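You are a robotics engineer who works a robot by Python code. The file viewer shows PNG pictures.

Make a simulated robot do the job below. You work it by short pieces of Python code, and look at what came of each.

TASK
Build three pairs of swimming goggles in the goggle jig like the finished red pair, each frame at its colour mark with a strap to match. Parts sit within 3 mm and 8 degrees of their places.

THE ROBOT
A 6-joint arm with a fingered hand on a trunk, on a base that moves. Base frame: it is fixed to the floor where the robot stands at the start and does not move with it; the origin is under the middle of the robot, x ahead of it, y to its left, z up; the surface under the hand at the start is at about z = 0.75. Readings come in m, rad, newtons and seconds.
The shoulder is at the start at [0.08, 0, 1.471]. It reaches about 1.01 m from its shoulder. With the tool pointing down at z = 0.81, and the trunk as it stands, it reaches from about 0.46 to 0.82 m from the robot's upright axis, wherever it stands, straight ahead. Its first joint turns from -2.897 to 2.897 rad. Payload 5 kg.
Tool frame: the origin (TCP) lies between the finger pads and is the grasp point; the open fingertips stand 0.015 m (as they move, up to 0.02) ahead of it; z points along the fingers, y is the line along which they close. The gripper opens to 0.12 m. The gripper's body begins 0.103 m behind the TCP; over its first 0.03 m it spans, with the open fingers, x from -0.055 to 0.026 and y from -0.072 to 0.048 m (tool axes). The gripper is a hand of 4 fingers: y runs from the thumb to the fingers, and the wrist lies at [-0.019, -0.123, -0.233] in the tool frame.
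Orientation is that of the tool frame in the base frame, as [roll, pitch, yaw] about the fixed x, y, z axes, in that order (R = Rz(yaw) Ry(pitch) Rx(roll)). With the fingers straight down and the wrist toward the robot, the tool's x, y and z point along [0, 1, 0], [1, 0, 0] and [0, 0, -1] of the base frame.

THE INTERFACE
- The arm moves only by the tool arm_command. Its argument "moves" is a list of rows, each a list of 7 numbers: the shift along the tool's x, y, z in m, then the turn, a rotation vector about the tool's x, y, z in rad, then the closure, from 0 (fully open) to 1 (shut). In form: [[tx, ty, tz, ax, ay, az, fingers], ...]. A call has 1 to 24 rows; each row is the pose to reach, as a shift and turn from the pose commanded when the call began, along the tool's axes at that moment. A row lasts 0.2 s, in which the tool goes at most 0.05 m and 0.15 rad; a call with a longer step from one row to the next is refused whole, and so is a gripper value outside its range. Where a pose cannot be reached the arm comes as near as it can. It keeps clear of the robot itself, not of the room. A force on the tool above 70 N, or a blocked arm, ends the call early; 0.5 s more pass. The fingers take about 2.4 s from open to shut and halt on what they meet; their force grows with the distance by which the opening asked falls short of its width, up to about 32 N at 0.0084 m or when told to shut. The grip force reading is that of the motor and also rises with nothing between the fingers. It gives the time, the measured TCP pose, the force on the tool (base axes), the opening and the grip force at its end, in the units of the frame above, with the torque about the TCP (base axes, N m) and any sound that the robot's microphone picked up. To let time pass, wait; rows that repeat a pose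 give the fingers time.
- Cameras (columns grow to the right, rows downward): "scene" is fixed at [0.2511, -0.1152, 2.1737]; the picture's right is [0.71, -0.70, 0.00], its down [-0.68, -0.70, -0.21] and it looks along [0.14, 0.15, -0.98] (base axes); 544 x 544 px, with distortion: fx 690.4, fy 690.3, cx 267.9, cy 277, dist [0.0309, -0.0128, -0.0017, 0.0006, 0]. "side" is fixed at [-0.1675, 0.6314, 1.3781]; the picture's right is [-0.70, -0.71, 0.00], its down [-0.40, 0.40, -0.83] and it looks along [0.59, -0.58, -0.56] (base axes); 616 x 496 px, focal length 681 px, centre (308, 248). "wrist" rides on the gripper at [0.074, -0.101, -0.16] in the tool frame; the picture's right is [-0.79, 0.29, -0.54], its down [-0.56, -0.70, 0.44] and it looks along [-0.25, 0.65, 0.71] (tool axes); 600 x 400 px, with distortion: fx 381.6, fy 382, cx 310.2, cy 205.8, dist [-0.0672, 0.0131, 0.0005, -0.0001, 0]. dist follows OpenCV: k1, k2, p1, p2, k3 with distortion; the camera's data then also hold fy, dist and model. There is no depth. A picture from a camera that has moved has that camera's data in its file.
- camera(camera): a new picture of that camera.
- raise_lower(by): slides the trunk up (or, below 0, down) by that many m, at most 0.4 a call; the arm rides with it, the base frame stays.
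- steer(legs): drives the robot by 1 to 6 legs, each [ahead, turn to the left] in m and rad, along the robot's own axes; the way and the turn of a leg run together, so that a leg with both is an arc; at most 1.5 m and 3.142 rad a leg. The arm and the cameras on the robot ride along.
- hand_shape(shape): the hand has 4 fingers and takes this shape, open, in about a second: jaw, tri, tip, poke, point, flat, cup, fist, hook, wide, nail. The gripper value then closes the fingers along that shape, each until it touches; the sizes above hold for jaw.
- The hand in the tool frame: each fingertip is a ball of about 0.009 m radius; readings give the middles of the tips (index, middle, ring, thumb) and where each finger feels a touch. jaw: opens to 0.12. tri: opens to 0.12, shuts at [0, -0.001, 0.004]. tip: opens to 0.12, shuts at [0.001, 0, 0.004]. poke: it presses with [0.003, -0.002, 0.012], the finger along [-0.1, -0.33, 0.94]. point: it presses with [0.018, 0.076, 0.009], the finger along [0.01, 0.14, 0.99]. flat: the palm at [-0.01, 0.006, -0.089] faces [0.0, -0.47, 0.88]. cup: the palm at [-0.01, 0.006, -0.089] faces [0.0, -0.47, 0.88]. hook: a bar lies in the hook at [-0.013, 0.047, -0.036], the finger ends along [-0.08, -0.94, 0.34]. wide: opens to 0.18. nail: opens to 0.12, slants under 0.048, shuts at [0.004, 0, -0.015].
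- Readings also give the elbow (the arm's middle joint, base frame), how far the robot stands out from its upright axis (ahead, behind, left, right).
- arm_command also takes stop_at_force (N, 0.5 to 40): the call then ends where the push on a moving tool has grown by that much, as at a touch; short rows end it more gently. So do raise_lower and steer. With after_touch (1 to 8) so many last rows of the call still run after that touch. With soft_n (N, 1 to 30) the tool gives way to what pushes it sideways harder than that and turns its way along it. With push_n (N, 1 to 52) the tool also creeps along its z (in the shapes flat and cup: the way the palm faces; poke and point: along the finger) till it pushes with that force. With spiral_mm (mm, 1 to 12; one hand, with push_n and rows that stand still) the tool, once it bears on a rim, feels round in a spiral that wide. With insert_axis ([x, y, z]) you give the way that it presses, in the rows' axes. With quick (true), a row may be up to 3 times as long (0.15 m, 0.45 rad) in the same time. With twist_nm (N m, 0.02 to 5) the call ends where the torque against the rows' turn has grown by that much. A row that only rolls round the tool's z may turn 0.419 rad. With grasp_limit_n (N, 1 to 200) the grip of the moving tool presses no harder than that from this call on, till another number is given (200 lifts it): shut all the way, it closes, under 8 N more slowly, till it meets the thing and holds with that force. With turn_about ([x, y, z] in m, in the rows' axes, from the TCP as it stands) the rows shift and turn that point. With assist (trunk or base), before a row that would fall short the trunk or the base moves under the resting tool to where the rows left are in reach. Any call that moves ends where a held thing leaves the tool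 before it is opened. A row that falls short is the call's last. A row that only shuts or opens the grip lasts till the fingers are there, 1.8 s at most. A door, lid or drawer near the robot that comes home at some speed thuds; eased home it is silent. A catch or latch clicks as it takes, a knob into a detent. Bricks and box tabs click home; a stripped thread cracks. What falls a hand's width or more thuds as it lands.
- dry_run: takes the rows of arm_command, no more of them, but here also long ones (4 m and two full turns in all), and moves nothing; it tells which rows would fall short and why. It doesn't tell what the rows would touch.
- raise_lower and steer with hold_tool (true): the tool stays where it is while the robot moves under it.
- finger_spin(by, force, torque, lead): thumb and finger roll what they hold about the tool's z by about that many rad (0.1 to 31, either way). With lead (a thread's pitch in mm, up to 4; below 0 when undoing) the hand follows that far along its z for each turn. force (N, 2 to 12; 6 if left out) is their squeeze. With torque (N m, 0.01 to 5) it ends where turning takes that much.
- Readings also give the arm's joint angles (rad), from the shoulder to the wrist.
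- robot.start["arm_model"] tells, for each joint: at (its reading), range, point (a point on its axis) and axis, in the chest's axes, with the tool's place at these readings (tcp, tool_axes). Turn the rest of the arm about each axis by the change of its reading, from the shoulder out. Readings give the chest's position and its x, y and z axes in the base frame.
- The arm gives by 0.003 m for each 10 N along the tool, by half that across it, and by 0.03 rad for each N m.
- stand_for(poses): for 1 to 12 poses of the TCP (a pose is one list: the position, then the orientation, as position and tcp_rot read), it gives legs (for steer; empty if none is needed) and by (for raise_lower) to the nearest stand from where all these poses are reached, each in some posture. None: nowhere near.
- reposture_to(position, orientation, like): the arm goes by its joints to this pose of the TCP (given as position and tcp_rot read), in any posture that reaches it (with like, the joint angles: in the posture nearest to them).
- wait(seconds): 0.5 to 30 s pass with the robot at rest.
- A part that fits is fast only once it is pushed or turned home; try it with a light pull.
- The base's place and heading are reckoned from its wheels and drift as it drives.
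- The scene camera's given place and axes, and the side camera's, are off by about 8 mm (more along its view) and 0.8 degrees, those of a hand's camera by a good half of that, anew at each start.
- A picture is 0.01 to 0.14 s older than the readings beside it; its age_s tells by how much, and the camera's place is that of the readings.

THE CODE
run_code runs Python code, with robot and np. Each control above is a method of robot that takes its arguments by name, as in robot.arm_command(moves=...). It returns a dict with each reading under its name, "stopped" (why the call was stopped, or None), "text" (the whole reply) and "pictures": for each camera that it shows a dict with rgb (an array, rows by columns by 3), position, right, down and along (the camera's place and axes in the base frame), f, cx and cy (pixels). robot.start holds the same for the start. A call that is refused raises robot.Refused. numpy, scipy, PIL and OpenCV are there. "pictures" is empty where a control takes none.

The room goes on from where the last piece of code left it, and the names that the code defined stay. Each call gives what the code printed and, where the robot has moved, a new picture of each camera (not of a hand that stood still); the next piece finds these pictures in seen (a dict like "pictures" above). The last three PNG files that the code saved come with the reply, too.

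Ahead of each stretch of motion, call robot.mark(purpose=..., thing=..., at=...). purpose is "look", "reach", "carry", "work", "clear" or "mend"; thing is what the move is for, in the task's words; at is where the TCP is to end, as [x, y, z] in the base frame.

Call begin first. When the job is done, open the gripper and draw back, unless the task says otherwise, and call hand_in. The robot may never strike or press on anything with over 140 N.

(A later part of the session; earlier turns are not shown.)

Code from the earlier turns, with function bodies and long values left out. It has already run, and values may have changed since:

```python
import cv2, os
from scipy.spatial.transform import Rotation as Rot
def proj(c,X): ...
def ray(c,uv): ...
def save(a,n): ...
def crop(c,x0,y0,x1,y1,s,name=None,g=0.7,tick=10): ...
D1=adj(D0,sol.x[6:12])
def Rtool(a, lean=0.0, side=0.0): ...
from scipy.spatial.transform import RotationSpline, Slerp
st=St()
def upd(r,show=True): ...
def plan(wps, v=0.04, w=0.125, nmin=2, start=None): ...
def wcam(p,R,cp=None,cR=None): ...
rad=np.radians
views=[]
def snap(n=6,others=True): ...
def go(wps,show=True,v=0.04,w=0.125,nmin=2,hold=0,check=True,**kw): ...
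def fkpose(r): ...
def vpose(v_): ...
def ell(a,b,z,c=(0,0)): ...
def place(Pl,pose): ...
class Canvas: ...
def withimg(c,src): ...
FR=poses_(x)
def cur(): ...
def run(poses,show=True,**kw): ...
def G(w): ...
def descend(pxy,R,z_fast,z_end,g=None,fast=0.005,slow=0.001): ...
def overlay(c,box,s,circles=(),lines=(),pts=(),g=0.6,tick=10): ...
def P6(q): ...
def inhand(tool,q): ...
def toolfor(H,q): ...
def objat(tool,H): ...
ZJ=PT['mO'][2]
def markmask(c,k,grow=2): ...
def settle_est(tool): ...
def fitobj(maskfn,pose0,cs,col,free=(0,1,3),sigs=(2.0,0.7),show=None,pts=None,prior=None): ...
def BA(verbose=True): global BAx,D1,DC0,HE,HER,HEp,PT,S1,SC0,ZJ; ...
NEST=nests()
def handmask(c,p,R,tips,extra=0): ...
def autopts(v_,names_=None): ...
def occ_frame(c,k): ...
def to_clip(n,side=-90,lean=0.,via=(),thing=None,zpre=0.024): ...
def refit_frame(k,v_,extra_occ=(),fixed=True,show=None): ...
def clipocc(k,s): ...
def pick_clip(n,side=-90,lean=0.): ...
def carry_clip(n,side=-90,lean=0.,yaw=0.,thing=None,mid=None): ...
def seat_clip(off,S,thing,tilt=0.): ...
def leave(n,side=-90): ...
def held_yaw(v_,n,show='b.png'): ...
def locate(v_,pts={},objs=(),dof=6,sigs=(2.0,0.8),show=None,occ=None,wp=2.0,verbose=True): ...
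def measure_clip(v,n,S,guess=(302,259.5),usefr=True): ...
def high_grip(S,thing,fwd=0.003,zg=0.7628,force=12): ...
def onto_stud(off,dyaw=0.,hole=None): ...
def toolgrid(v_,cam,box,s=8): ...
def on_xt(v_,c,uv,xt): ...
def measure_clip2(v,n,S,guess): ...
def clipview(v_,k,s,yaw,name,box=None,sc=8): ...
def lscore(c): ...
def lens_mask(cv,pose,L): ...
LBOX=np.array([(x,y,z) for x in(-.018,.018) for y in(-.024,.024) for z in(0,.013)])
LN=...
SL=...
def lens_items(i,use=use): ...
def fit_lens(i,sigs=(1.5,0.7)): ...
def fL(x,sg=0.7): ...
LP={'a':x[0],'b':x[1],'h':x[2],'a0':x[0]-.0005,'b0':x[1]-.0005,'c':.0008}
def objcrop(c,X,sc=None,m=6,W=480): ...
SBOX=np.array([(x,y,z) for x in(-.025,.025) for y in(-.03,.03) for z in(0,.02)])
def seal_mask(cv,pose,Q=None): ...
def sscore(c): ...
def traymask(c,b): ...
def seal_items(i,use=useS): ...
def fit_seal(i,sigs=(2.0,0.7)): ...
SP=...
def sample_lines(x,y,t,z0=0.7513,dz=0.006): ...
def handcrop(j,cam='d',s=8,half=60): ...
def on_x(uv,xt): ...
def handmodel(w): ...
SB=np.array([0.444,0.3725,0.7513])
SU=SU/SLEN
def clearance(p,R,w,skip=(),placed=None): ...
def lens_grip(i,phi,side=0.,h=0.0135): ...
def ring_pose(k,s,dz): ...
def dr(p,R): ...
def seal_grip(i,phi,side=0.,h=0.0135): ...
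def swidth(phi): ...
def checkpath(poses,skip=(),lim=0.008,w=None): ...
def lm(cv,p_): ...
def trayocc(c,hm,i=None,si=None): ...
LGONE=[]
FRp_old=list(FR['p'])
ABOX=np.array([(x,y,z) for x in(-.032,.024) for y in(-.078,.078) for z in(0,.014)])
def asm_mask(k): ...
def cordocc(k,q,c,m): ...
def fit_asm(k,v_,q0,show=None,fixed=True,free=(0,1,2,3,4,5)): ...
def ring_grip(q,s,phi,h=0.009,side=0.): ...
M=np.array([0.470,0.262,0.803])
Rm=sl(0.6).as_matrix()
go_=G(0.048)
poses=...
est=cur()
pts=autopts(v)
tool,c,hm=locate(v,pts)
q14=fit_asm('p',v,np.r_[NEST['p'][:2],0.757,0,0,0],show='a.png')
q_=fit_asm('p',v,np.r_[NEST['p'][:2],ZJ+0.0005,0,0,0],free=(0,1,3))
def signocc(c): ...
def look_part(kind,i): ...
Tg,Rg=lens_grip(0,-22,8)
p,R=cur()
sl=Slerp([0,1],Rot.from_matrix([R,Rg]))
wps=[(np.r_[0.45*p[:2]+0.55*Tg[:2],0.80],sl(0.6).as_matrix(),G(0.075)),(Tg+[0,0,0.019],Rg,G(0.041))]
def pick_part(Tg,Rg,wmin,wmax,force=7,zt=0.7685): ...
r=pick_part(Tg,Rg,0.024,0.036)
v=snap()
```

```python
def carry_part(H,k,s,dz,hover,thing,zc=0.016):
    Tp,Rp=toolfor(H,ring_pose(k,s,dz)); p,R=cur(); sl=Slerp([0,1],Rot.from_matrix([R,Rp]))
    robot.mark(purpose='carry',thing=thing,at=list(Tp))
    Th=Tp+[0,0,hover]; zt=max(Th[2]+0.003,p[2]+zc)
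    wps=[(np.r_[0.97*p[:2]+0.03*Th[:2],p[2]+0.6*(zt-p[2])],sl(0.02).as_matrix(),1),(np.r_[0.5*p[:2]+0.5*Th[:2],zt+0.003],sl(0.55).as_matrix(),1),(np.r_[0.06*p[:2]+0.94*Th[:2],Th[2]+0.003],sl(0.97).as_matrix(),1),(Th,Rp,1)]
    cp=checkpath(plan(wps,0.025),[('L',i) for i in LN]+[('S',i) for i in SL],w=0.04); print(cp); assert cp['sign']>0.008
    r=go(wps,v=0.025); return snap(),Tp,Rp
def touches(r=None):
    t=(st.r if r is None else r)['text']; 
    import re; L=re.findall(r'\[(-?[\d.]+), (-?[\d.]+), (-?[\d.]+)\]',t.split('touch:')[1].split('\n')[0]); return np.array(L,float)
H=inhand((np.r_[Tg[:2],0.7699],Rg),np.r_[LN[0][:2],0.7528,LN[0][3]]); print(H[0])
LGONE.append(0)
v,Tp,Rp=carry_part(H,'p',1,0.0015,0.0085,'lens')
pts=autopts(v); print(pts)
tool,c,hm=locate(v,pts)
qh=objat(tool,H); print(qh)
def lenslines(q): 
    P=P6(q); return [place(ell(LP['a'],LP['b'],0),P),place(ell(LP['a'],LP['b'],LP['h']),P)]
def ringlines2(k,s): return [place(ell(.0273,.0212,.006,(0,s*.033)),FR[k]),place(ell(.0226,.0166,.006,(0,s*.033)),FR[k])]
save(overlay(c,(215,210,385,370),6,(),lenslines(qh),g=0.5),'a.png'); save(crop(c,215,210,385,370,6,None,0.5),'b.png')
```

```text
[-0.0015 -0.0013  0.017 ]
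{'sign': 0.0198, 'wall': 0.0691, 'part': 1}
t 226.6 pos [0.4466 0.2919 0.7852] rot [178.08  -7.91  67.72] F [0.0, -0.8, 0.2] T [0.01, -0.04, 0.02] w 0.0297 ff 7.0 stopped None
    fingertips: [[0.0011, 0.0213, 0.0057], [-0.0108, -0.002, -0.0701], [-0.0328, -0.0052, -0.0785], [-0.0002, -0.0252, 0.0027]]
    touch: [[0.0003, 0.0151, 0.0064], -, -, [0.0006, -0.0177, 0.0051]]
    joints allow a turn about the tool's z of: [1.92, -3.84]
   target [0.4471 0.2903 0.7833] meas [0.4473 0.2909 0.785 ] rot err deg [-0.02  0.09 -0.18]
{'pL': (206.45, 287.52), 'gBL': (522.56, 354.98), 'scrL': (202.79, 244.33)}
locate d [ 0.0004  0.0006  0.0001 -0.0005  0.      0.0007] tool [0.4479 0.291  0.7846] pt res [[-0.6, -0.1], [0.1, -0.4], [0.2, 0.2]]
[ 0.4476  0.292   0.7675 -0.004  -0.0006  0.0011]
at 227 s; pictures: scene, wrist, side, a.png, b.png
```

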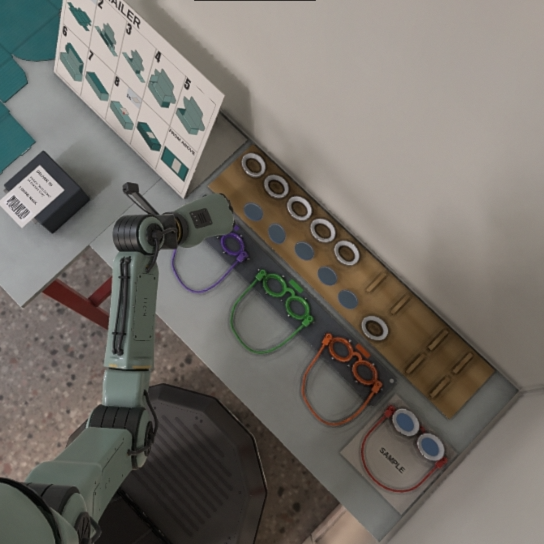

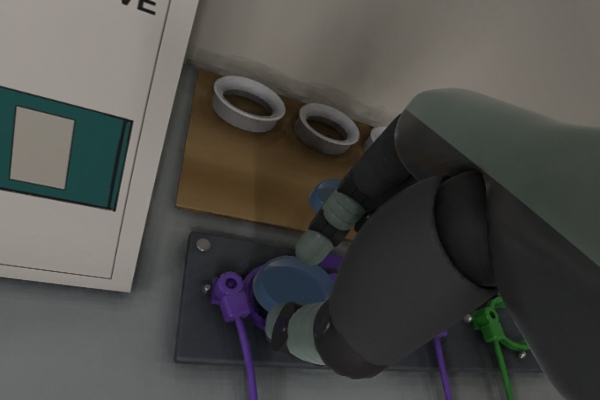

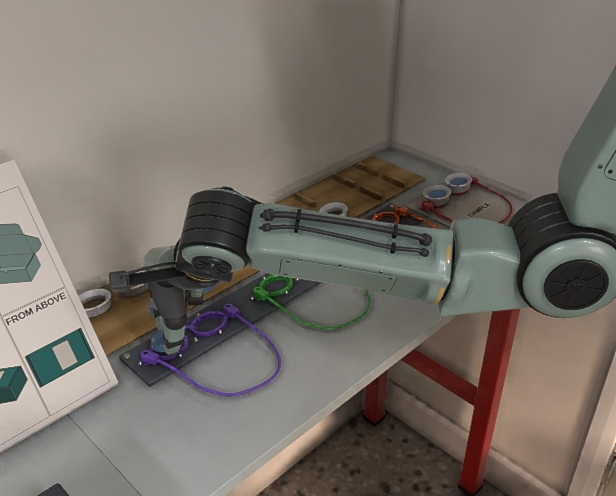

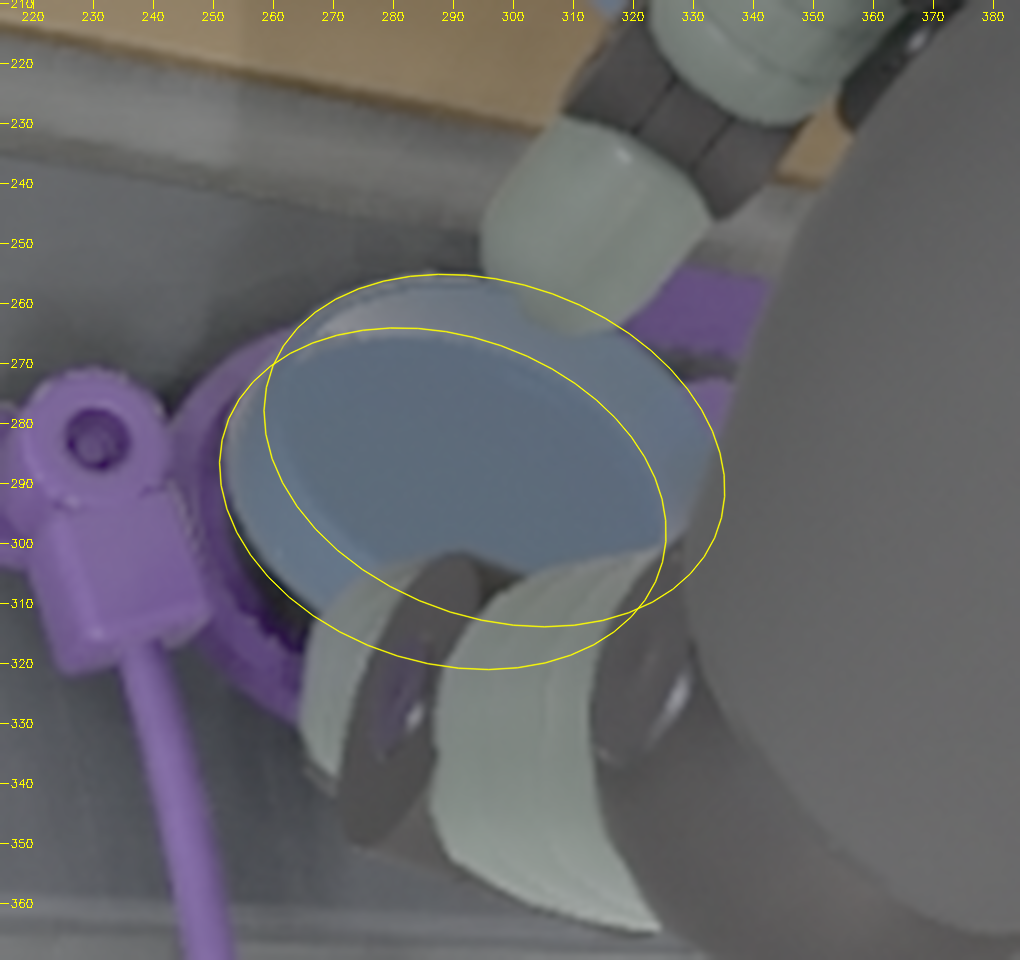

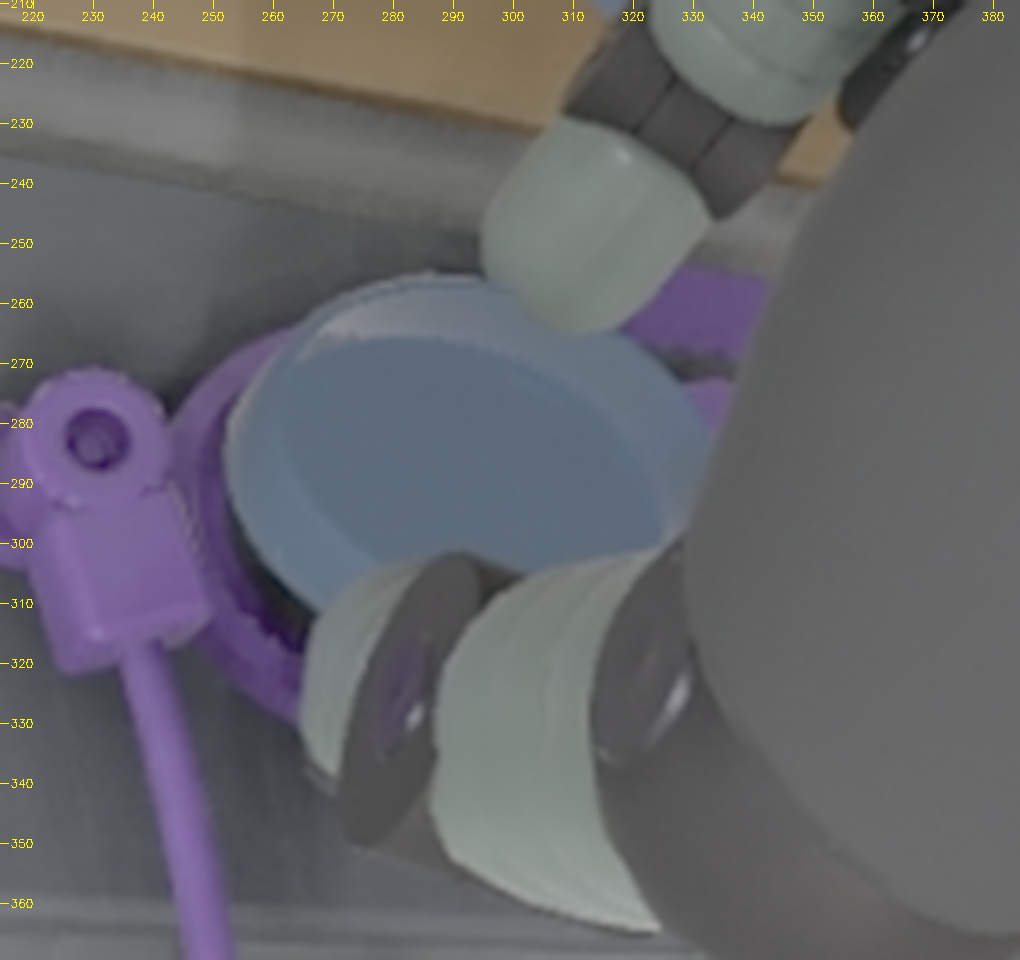

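```python
def lscore2(c):
    f=c['rgbf']+6; s=f.sum(-1); r,g,b=f[...,0]/s,f[...,1]/s,f[...,2]/s
    return np.clip(np.minimum((g-r-0.004)/0.035,(b-g)/0.05),0,1).astype(np.float32)
def specmask(c,m):
    f=c['rgbf']; l=f.sum(-1); inside=cv2.erode((m>0.5).astype(np.uint8),np.ones((3,3),np.uint8))
    med=np.median(l[inside>0]) if inside.any() else 1e9
    return cv2.dilate(((l>1.22*med)&(cv2.dilate((m>0.5).astype(np.uint8),np.ones((3,3),np.uint8))>0)).astype(np.uint8),np.ones((3,3),np.uint8))
FULL=lambda c:Canvas(c,(0,0,600,400))
def asmobj(k):
    pose=P6(np.r_[FR[k][:2],ZJ+0.0005,FR[k][3]]); f=asm_mask(k); return (lambda cv:f(cv,pose)),{'o':'oj'}.get(k,k),place(ABOX,pose)
def partocc(c,k,extra=()):
    cv=FULL(c); o=np.zeros((400,600),np.uint8)
    for kind,q in list(PLACED.values())+list(extra):
        if ((place(SBOX,P6(q))-c['position'])@c['along']).min()<0.03: continue
        m=lens_mask(cv,P6(q),LP) if kind=='L' else cv.poly(place(np.r_[ell(SP['a0'],SP['b0'],0),ell(SP['a'],SP['b'],SP['h'])],P6(q)))
        o=np.maximum(o,cv2.dilate((cv.down(m)>0.2).astype(np.uint8),np.ones((7,7),np.uint8)))
    return o
PLACED={}
def measure_part(v,kind,H,k,s,dz):
    pts=autopts(v); p,R=vpose(v); c=withimg(wcam(p,R,HEp,HER),v['w'])
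    po=partocc(c,k,[(kind,objat((p,R),H))]); so=signocc(c)
    pts={n_:u for n_,u in pts.items() if not po[int(u[1]),int(u[0])] and not so[int(u[1]),int(u[0])]}
    occ=cordocc(k,np.r_[FR[k][:2],ZJ,FR[k][3]],c,np.maximum(np.maximum(po,so),markmask(c,k,4)))
    tool,c,hm=locate(v,pts,[asmobj(k)],occ=occ,show='c.png'); q0=objat(tool,H); print(list(pts))
    if kind=='L':
        m=FULL(c).down(lens_mask(FULL(c),P6(q0),LP)); oc=np.maximum(np.maximum(v['hm'],specmask(c,m)),partocc(c,k))
        q=fitobj(lm,q0,[(c,oc)],lscore2,pts=LBOX,show='b.png',prior=[.002,.002,.003,.05,1,1])
    else:
        oc=np.maximum(v['hm'],partocc(c,k)*(1-(FULL(c).down(seal_mask(FULL(c),P6(q0)))>0.5)).astype(np.uint8))
        q=fitobj(lambda cv,p_:seal_mask(cv,p_),q0,[(c,oc)],sscore2,pts=SBOX,show='b.png',prior=[.002,.002,.003,.05,1,1])
    tg=ring_pose(k,s,dz); print('moved in hand',(q[:2]-q0[:2]).round(4),np.degrees(q[3]-q0[3]).round(1),'| off target',(q[:3]-tg[:3]).round(4),np.degrees(q[3]-tg[3]).round(1))
    settle_est(tool); return inhand(tool,q),tool
H2,tool=measure_part(v,'L',H,'p',1,0.0015)
```

```text
locate d [ 0.0003  0.0007  0.     -0.0007 -0.      0.0007] tool [0.4478 0.2911 0.7846] pt res [[-0.3, -0.3], [0.2, -0.5], [0.4, 0.0]]
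['pL', 'gBL', 'scrL']
moved in hand [-0.0005 -0.0003] -0.0 | off target [0.0002 0.0004 0.0097] -0.1
at 227 s; pictures: c.png, b.png
```

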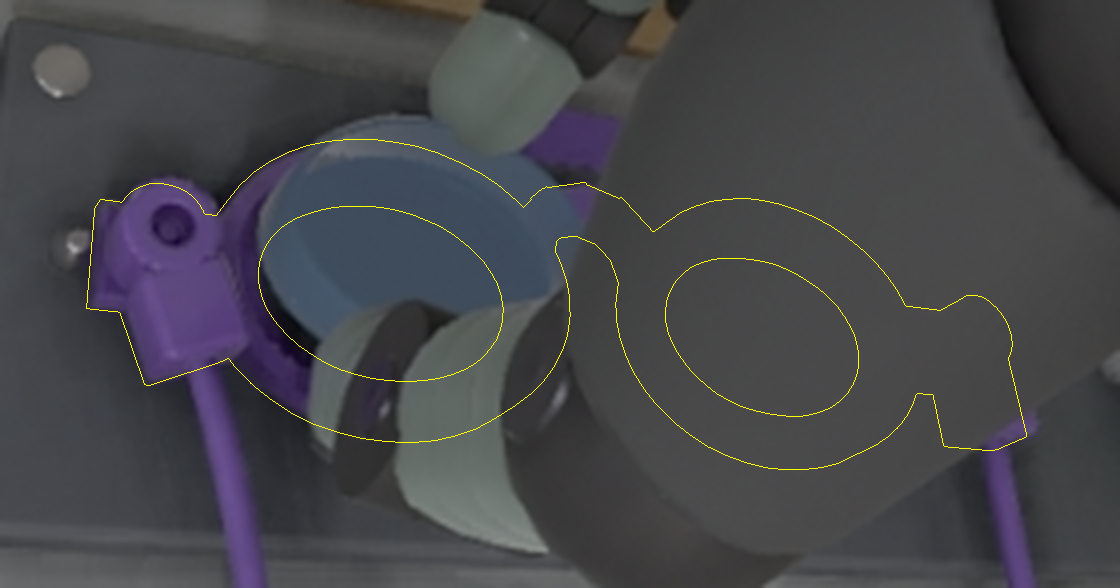

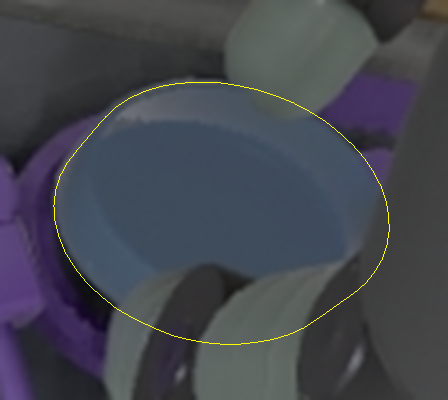

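```python
def lower_part(H2,tool,k,s,dz,f=3.0):
    p,R=cur(); Tp,Rp=toolfor(H2,ring_pose(k,s,dz)); 
    dR=Rot.from_matrix(Rp@tool[1].T).as_rotvec(); Rp=Rot.from_rotvec([0,0,dR[2]]).as_matrix()@R
    r=run(descend(Tp,Rp,Tp[2]+0.0058,Tp[2]-0.001,fast=0.002,slow=0.0012),stop_at_force=f)
    z=st.m[0][2]; print('above seat %.4f'%(z-Tp[2]))
    st.est=(np.r_[Tp[:2],(z-0.001) if r['stopped'] else Tp[2]-0.001],Rp); return z-Tp[2],Tp
gap,Tp=lower_part(H2,tool,'p',1,0.0015)
v=snap(); save(crop(v['w'],215,210,385,370,6,None,0.5),'b.png')
```

```text
t 228.9 pos [0.4464 0.2895 0.7752] rot [178.19  -7.91  68.12] F [-0.2, -0.3, 1.4] T [0.0, -0.04, -0.02] w 0.0291 ff 6.9 stopped stopped in row 8: the force on the tool changed by as much as was asked; the commanded pose now lies on the row's line, as far along as the tool got
    fingertips: [[0.0011, 0.0213, 0.0057], [-0.0108, -0.002, -0.0701], [-0.0328, -0.0052, -0.0785], [0.0026, -0.0248, 0.0025]]
    touch: [[-0.0004, 0.0147, 0.0058], -, -, [0.002, -0.0184, 0.0047]]
    joints allow a turn about the tool's z of: [1.92, -3.84]
    stopped in row 8: the force on the tool changed by as much as was asked; the commanded pose now lies on the row's line, as far along as the tool got
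   target [0.4476 0.2906 0.7738] meas [0.4466 0.2906 0.776 ] rot err deg [0.02 0.13 0.18]
above seat 0.0011
at 229 s; pictures: scene, wrist, side, b.png
```

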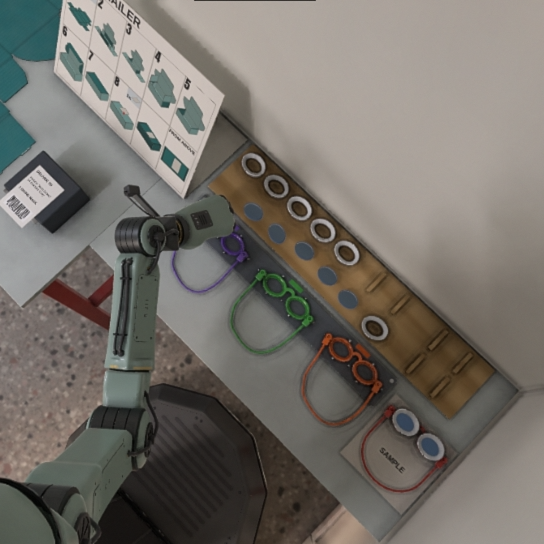

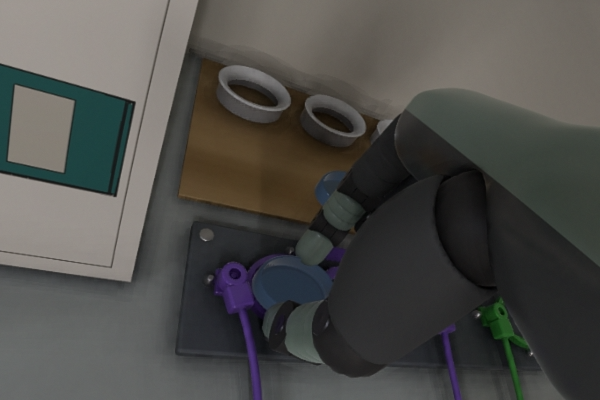

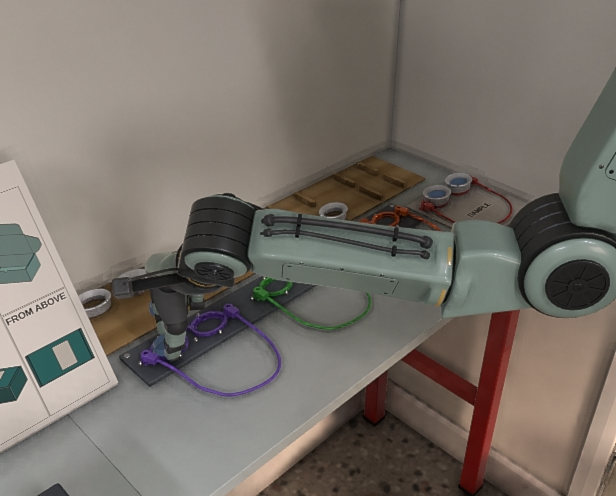

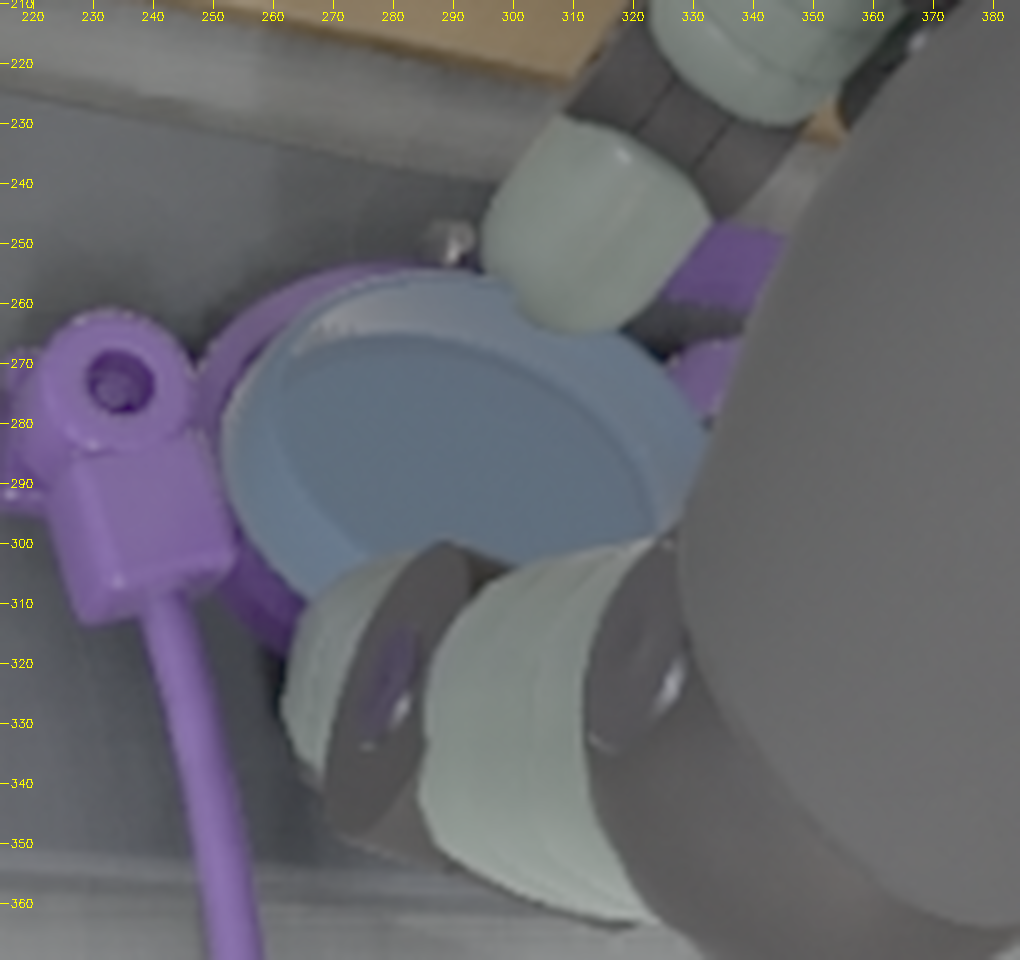

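```python
p,R=cur(); R_=R; pxy=p[:2].copy()
robot.mark(purpose='work',thing='lens',at=list(Tp))
r=run([(p,R,1.0)]*9,grasp_limit_n=20,push_n=15)
v=snap(); save(crop(v['w'],215,210,385,370,6,None,0.5),'b.png')
```

```text
t 230.9 pos [0.4479 0.2911 0.7754] rot [177.79  -8.19  68.01] F [-5.3, -3.9, 14.6] T [-0.02, -0.01, -0.09] w 0.0291 ff 20.2 stopped None
    mean force: [-3.71, -2.61, 12.2]
    fingertips: [[0.0004, 0.0203, 0.0035], [-0.0115, -0.0023, -0.0689], [-0.0328, -0.0052, -0.0785], [0.0008, -0.025, 0.0029]]
    touch: [[0.0015, 0.017, 0.0073], -, -, [0.0017, -0.0181, 0.0039]]
    joints allow a turn about the tool's z of: [1.92, -3.84]
   target [0.4476 0.2906 0.775 ] meas [0.4472 0.2905 0.7751] rot err deg [ 0.15 -0.35  0.04]
at 231 s; pictures: scene, wrist, side, b.png
```

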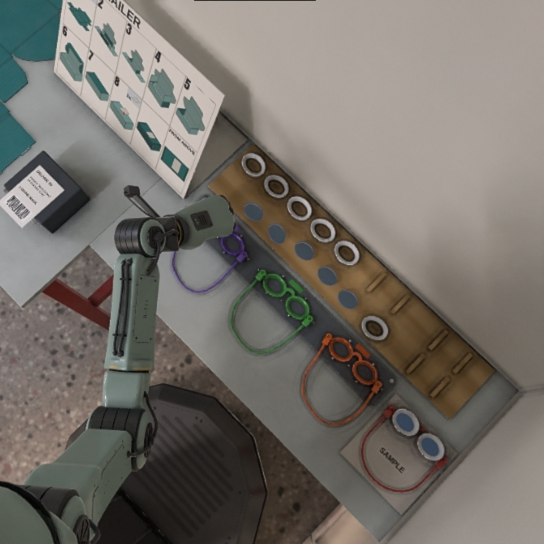

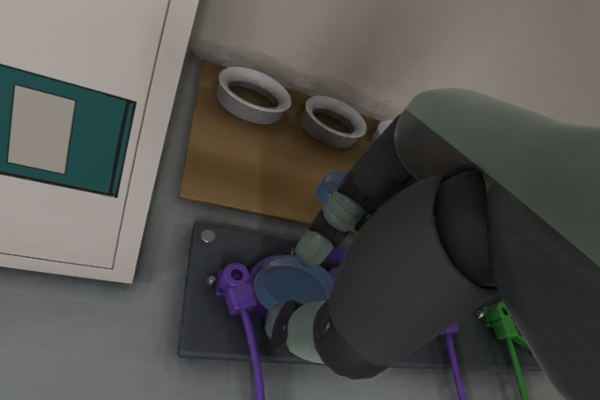

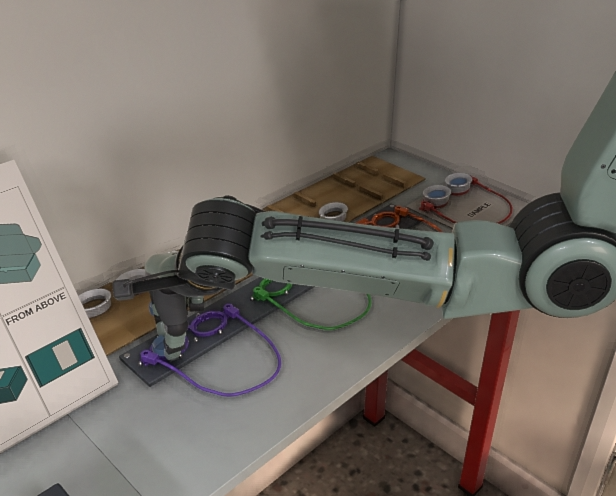

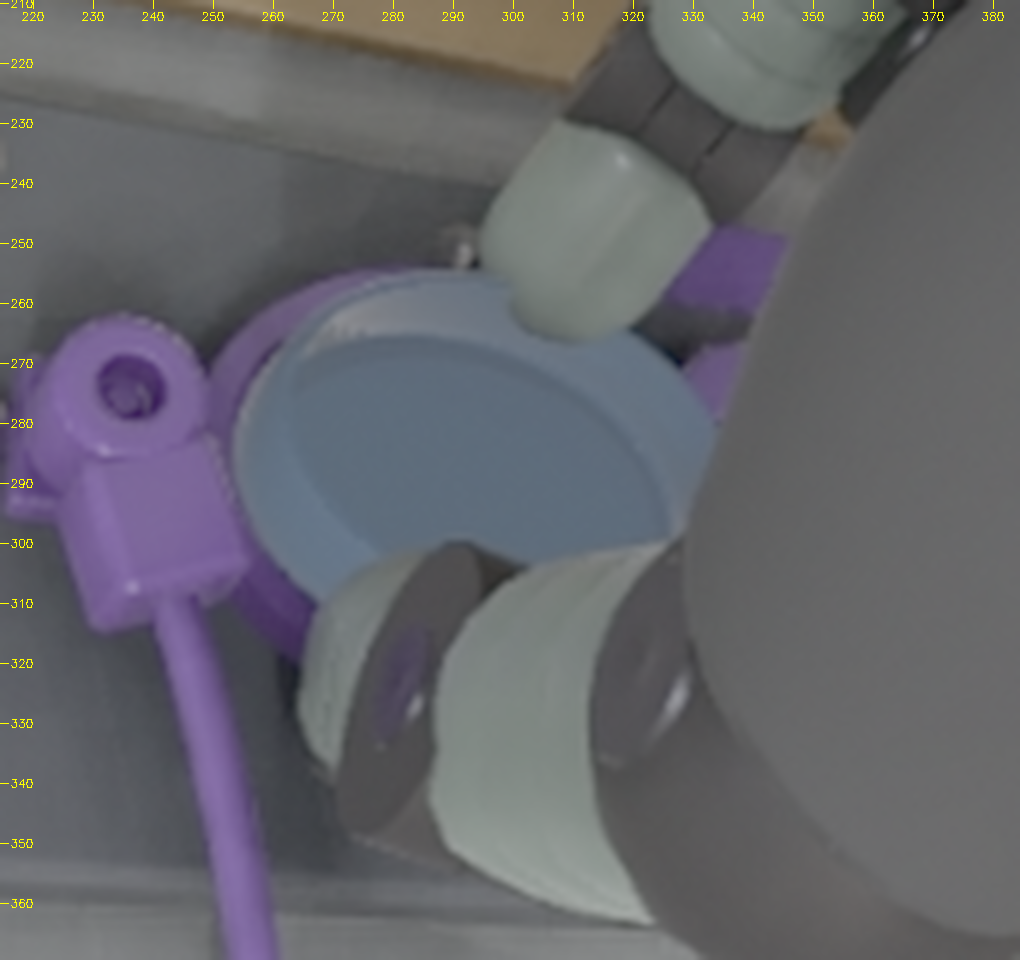

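```python
def press_top(k,s,ztop,thing,p,R,sag=0.,wopen=0.040,force=18,wpress=0.004,R2=None,zclear=0.003):
    C=ring_pose(k,s,0)[:2]; R2=R if R2 is None else R2
    Tq=np.r_[C,ztop]-R2@np.array([0.0005,-0.0008,0.0158]); zt=Tq[2]+zclear
    robot.mark(purpose='work',thing=thing,at=list(Tq))
    st.est=(p-[0,0,sag],R); sl=Slerp([0,1],Rot.from_matrix([R,R2])); gp=G(wpress)
    poses=[(p-[0,0,sag*0.4],R,G(wopen))]+([(p+[0,0,0.001],R,G(wopen))] if sag else [])+[(p+[0,0,0.005],R,G(wopen)),(np.r_[0.7*p[:2]+0.3*Tq[:2],zt-0.002],sl(0.3).as_matrix(),G(wopen)),(np.r_[Tq[:2],zt],sl(0.75).as_matrix(),G(wopen-0.008)),(np.r_[Tq[:2],zt],R2,G(wopen-0.018)),(np.r_[Tq[:2],zt-0.0005],R2,max(gp,G(wopen-0.028))*0+G(max(wpress,wopen-0.028))),(np.r_[Tq[:2],zt-0.0012],R2,gp)]
    r=run(poses)
    p=np.r_[Tq[:2],zt-0.0012]; st.est=(p,R2)
    r=run([(p,R2,gp)]*9,push_n=force)
    st.est=(np.r_[Tq[:2],st.m[0][2]-0.00053*np.linalg.norm(r['contact_force'])],R2); print('pressed at %.4f over the nominal'%(st.m[0][2]-Tq[2])); return r
R2=Rtool(rad(-22),rad(-2),0)
r=press_top('p',1,ZJ+0.0015+LP['h'],'lens',np.r_[pxy,0.7752],R_,sag=0.0075,R2=R2,zclear=0.004)
v=snap(); save(crop(v['w'],215,210,385,370,6,None,0.5),'b.png')
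```

```text
t 234.3 pos [0.447  0.2935 0.7875] rot [177.9   -0.06  68.12] F [-1.1, -0.6, -1.0] T [-0.01, -0.01, -0.02] w 0.0019 ff 0.0 stopped None
    fingertips: [[0.002, 0.0104, 0.0049], [-0.0113, -0.0048, -0.0566], [-0.0334, -0.008, -0.0664], [-0.0003, -0.0114, 0.0026]]
    joints allow a turn about the tool's z of: [1.571, -3.316]
   target [0.4469 0.2908 0.7878] meas [0.4474 0.2932 0.7878] rot err deg [ 0.04 -0.2   0.12]
t 236.6 pos [0.4495 0.2927 0.784 ] rot [176.93  -0.52  67.95] F [0.1, -3.1, 18.3] T [-0.08, -0.17, 0.0] w 0.004 ff 0.0 stopped None
    mean force: [1.25, -2.4, 14.76]
    fingertips: [[0.0022, 0.0098, 0.0048], [-0.0113, -0.0048, -0.0566], [-0.0334, -0.008, -0.0664], [0.0002, -0.0125, 0.004]]
    touch: [[0.0028, 0.0093, 0.0119], -, -, -]
    joints allow a turn about the tool's z of: [1.396, -3.142]
   target [0.4469 0.2908 0.7878] meas [0.4494 0.2924 0.7836] rot err deg [ 0.15 -1.2   0.02]
pressed at -0.0014 over the nominal
at 237 s; pictures: scene, wrist, side, b.png
```

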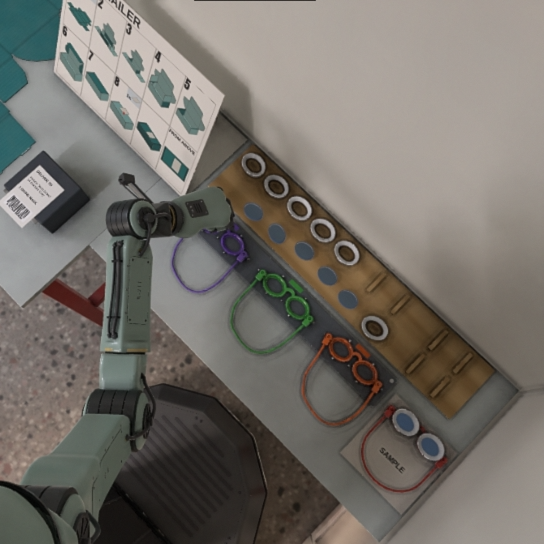

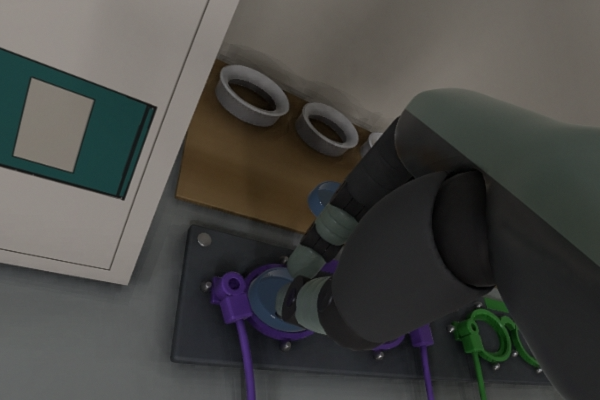

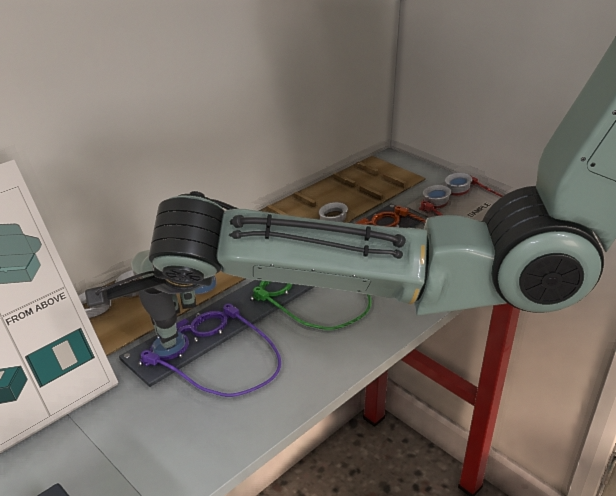

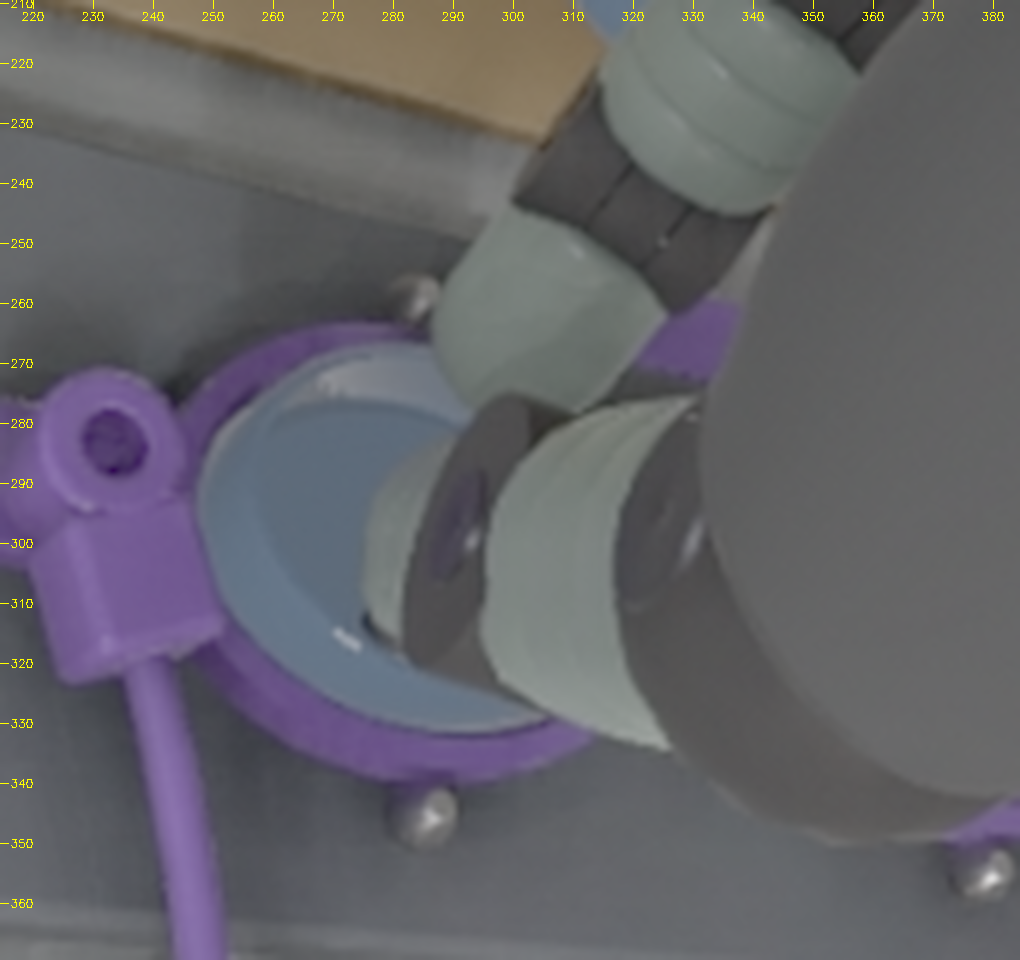

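```python
v['p'],v['R']=st.m
pts=autopts(v); print(pts); p,R=vpose(v); c=withimg(wcam(p,R,HEp,HER),v['w'])
q0=np.r_[ring_pose('p',1,0.0015),0,0]
po=partocc(c,'p',[('L',q0)]); occ=cordocc('p',np.r_[FR['p'][:2],ZJ,FR['p'][3]],c,np.maximum(np.maximum(po,signocc(c)),markmask(c,'p',4)))
tool,c,hm=locate(v,pts,[asmobj('p')],occ=occ)
def lenslines(q): 
    P=P6(q); return [place(ell(LP['a'],LP['b'],0),P),place(ell(LP['a'],LP['b'],LP['h']),P)]
save(overlay(c,(215,240,345,360),8,(),lenslines(q0)+ringlines2('p',1),g=0.5),'a.png')
cD=withimg(D1,v['d']); save(np.hstack([crop(cD,135,315,205,375,10,None,0.6),overlay(cD,(135,315,205,375),10,(),lenslines(q0)+ringlines2('p',1)[:1],g=0.6)]),'b.png')
```

```text
{'pL': (206.95, 285.35), 'gBL': (496.32, 366.83), 'gN': (514.84, 353.79), 'scrL': (203.77, 239.11)}
Traceback (most recent call last):
  File "code74", line 3, in locate
    p,R=vpose(v_); src=v_['w']; hm=handmask(src,p,R,v_['tips'])
        ~~~~~^^^^
  File "code19", line 3, in vpose
    pc,Rc_=toolpose(v_['w']); pf,Rf=fkpose(v_['r'])
                                    ~~~~~~^^^^^^^^^
  File "code18", line 12, in fkpose
    p,R=fk(np.array(r['joint angles'])); C=np.array(r['chest axes']).T; return np.array(r['chest position'])+C@p,C@R
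        ~~^^^^^^^^^^^^^^^^^^^^^^^^^^^^^
  File "code7", line 15, in fk
    Ri=Rot.from_rotvec(JA[i]/np.linalg.norm(JA[i])*(q[i]-q0[i])).as_matrix()
                                                         ~~^^^
IndexError: index 6 is out of bounds for axis 0 with size 6
at 237 s; pictures: none, as the robot has not moved
```

```python
import types,dis
def gnames(code):
    s=set(i.argval for i in dis.get_instructions(code) if i.opname=='LOAD_GLOBAL')
    for c_ in code.co_consts:
        if isinstance(c_,types.CodeType): s|=gnames(c_)
    return s
import builtins
used={}
for n_,f_ in list(globals().items()):
    if isinstance(f_,types.FunctionType) and f_.__globals__ is globals():
        for g_ in gnames(f_.__code__):
            if g_ in globals() and not callable(globals()[g_]) and not isinstance(globals()[g_],types.ModuleType): used.setdefault(g_,[]).append(n_)
for g_,L_ in sorted(used.items()): print(g_,L_[:6])
qL=q0.copy(); q0=np.array(robot.start['arm_model']['at'],float)
```

```text
ABOX ['fit_asm', 'asmobj']
BAx ['BA']
CAMR ['wcam', 'toolpose', 'he']
CAMp ['wcam', 'toolpose', 'he']
CBOX ['clipfit', 'clip_on_frame', 'to_clip', 'held_yaw']
CL ['clip_grip', 'clipfit', 'nail_grip', 'to_clip']
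CP ['clip_mask', 'cf', 'cm', 'clip_on_frame', 'asm_mask']
CY ['asm_mask', 'cordocc']
D0 ['res', 'BA']
D1 ['BA', 'fixedcams', 'toolgrid', 'handcrop']
FBOX ['frobj', 'add', 'refit_frame']
FKb ['meas']
FP ['mkF', 'fun', 'fobj', 'fm', 'stud', 'frobj']
FR ['poses_', 'fobj', 'frame_pre', 'stud', 'frobj', 'occ_frame']
HER ['handmask', 'fitcam', 'locate', 'autopts', 'hole_in_hand', 'measure_clip']
HEp ['handmask', 'fitcam', 'locate', 'autopts', 'hole_in_hand', 'measure_clip']
HOLE ['carry_clip', 'measure_clip', 'held_yaw', 'onto_stud', 'measure_clip2']
JA ['fk']
JP ['fk']
JR ['ik']
LBOX ['lens_items', 'trayocc', 'look_part', 'measure_part']
LEAN ['frame_pre']
LGONE ['trayocc']
LN ['lens_items', 'fit_lens', 'fL', 'seal_items', 'clearance', 'lens_grip']
LP ['lens_items', 'fit_lens', 'seal_items', 'sample_lines', 'clearance', 'lm']
LT ['lens_grip', 'seal_grip', 'ring_grip']
NEST ['lower_frame', 'refit_frame']
NT ['nail_grip', 'carry_clip']
PIN ['BA', 'autopts']
PLACED ['partocc']
PRESS ['press_pose']
PT ['BA', 'nests', 'locate', 'markmask', 'autopts', 'measure_clip']
S0 ['res', 'preview', 'BA']
S1 ['preview', 'BA', 'fixedcams', 'toolgrid']
SB ['clearance', 'signocc']
SBOX ['seal_items', 'trayocc', 'look_part', 'partocc', 'measure_part']
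SGONE ['trayocc']
SL ['seal_items', 'fit_seal', 'fS', 'clearance', 'seal_grip', 'trayocc']
SLEN ['clearance']
SP ['seal_mask', 'sample_lines', 'clearance', 'swidth', 'partocc']
SS ['showfit']
SU ['clearance', 'signocc']
T0R ['fk']
T0p ['fk']
TH ['ell', 'clip_mask']
TIP ['tcp_for', 'clip_grip']
W0 ['wcam']
ZJ ['fun', 'stud', 'frobj', 'occ_frame', 'clip_on_frame', 'refit_frame']
ZT ['clip_grip', 'clipfit', 'nail_grip', 'to_clip']
ZTR ['fit_lens', 'traymask', 'fit_seal']
act ['fk', 'ik', 'test', 'evalset']
allits ['fL', 'fS']
cT ['on_x']
ccol ['clipfit', 'to_clip', 'held_yaw']
ck ['cf']
its ['fun', 'cf', 'add']
keys ['mkF', 'fun', 'fS']
mask ['preview']
names ['res']
need ['mk']
nn ['cf']
obs ['res', 'BA']
q0 ['fk', 'ik']
robot ['avg', 'run', 'dry', 'dry1', 'go', 'meas']
st ['upd', 'cur', 'plan', 'run', 'snap', 'dry1']
views ['snap', 'BA', 'lens_items', 'seal_items', 'handcrop']
x0 ['fS']
at 237 s; pictures: none, as the robot has not moved
```

```python
print(np.array(robot.start['arm_model']['at']),fkpose(v['r'])[0],st.m[0])
tool,c,hm=locate(v,pts,[asmobj('p')],occ=occ)
save(overlay(c,(215,240,345,360),8,(),lenslines(qL)+ringlines2('p',1),g=0.5),'a.png')
cD=withimg(D1,v['d']); save(np.hstack([crop(cD,135,315,205,375,10,None,0.6),overlay(cD,(135,315,205,375),10,(),lenslines(qL)+ringlines2('p',1)[:1],g=0.6)]),'b.png')
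```

```text
[-0.9193  0.5435  0.      1.5293 -0.4997 -1.6352  0.7734] [0.4499 0.2931 0.7835] [0.4494 0.2924 0.7836]
locate d [ 0.0013  0.0002 -0.0001 -0.0005 -0.0001  0.0017] tool [0.4506 0.2924 0.7833] pt res [[-0.0, 0.1], [0.1, -0.8], [-0.2, -0.0], [0.2, 0.9]]
at 237 s; pictures: a.png, b.png
```

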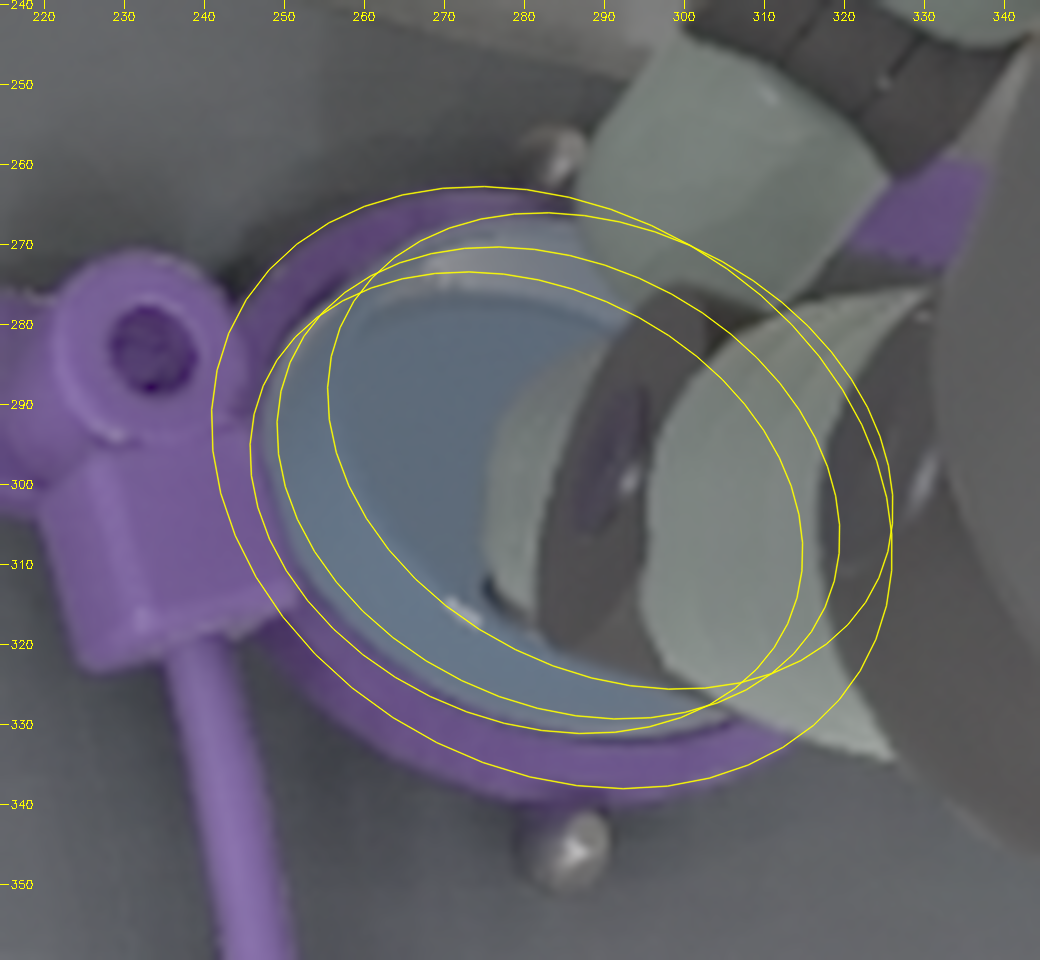

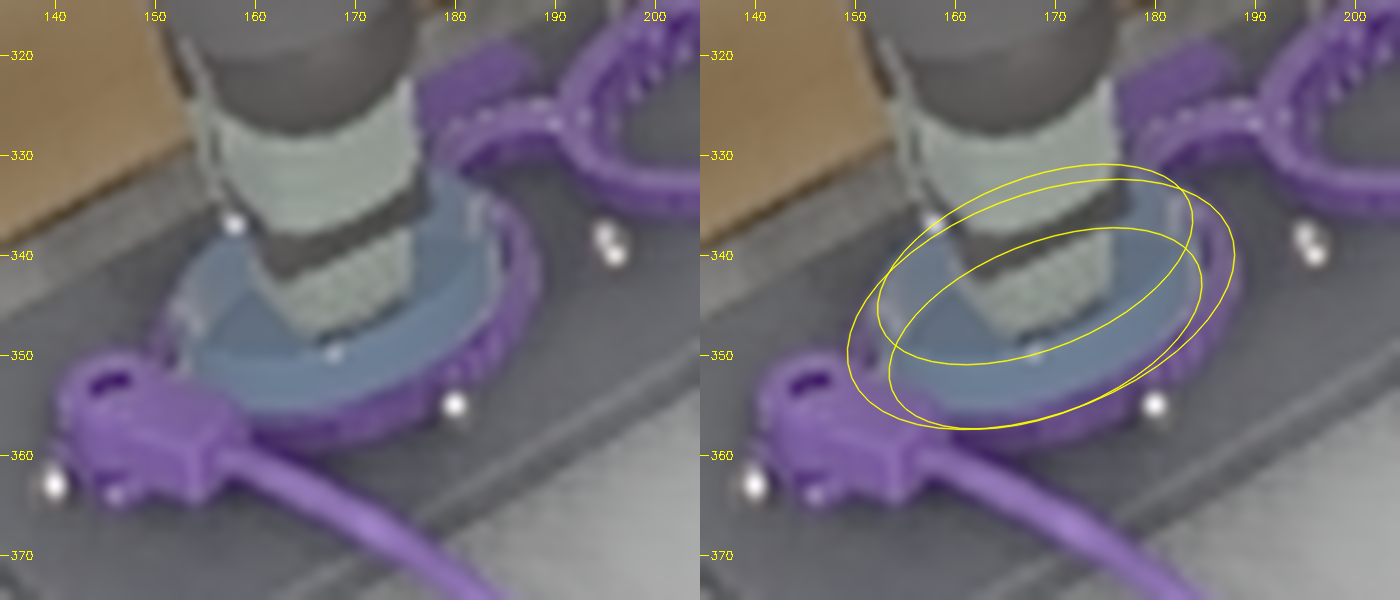

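```python
def tri(cs,uvs):
    A=np.zeros((3,3)); b=np.zeros(3)
    for c_,u_ in zip(cs,uvs):
        d=ray(c_,np.array([u_],float))[0]; d=d/np.linalg.norm(d); Mx=np.eye(3)-np.outer(d,d); A+=Mx; b+=Mx@c_['position']
    return np.linalg.solve(A,b)
X=tri([c,cD],[(275.5,314),(165.3,349)]); print(X,tool[1].T@(X-tool[0]),proj(c,X),proj(cD,X))
def on_xt2(uv,xt): return on_xt(v,c,uv,xt)
print([on_xt2((275.5,314),x).round(4) for x in (0.004,0.005,0.006)])
def hi(c_,b,s,lo=None):
    img=c_['rgbf'][b[1]:b[3],b[0]:b[2]]; o=cv2.resize(img,None,fx=s,fy=s,interpolation=cv2.INTER_LANCZOS4); l,h_=np.percentile(img,2),np.percentile(img,99.5)
    return (np.clip((o-l)/(h_-l),0,1)*255).astype(np.uint8)
save(hi(views[49]['w'],(5,215,135,355),7),'a.png')
save(hi(v['w'],(235,255,325,345),10),'b.png')
```

```text
[0.4337 0.3041 0.7719] [ 0.0044 -0.0206  0.0104] [274.4287 314.063 ] [165.5641 348.6665]
[array([ 0.004 , -0.0204,  0.0101]), array([ 0.005 , -0.0217,  0.0075]), array([ 0.006 , -0.023 ,  0.0049])]
at 237 s; pictures: a.png, b.png
```

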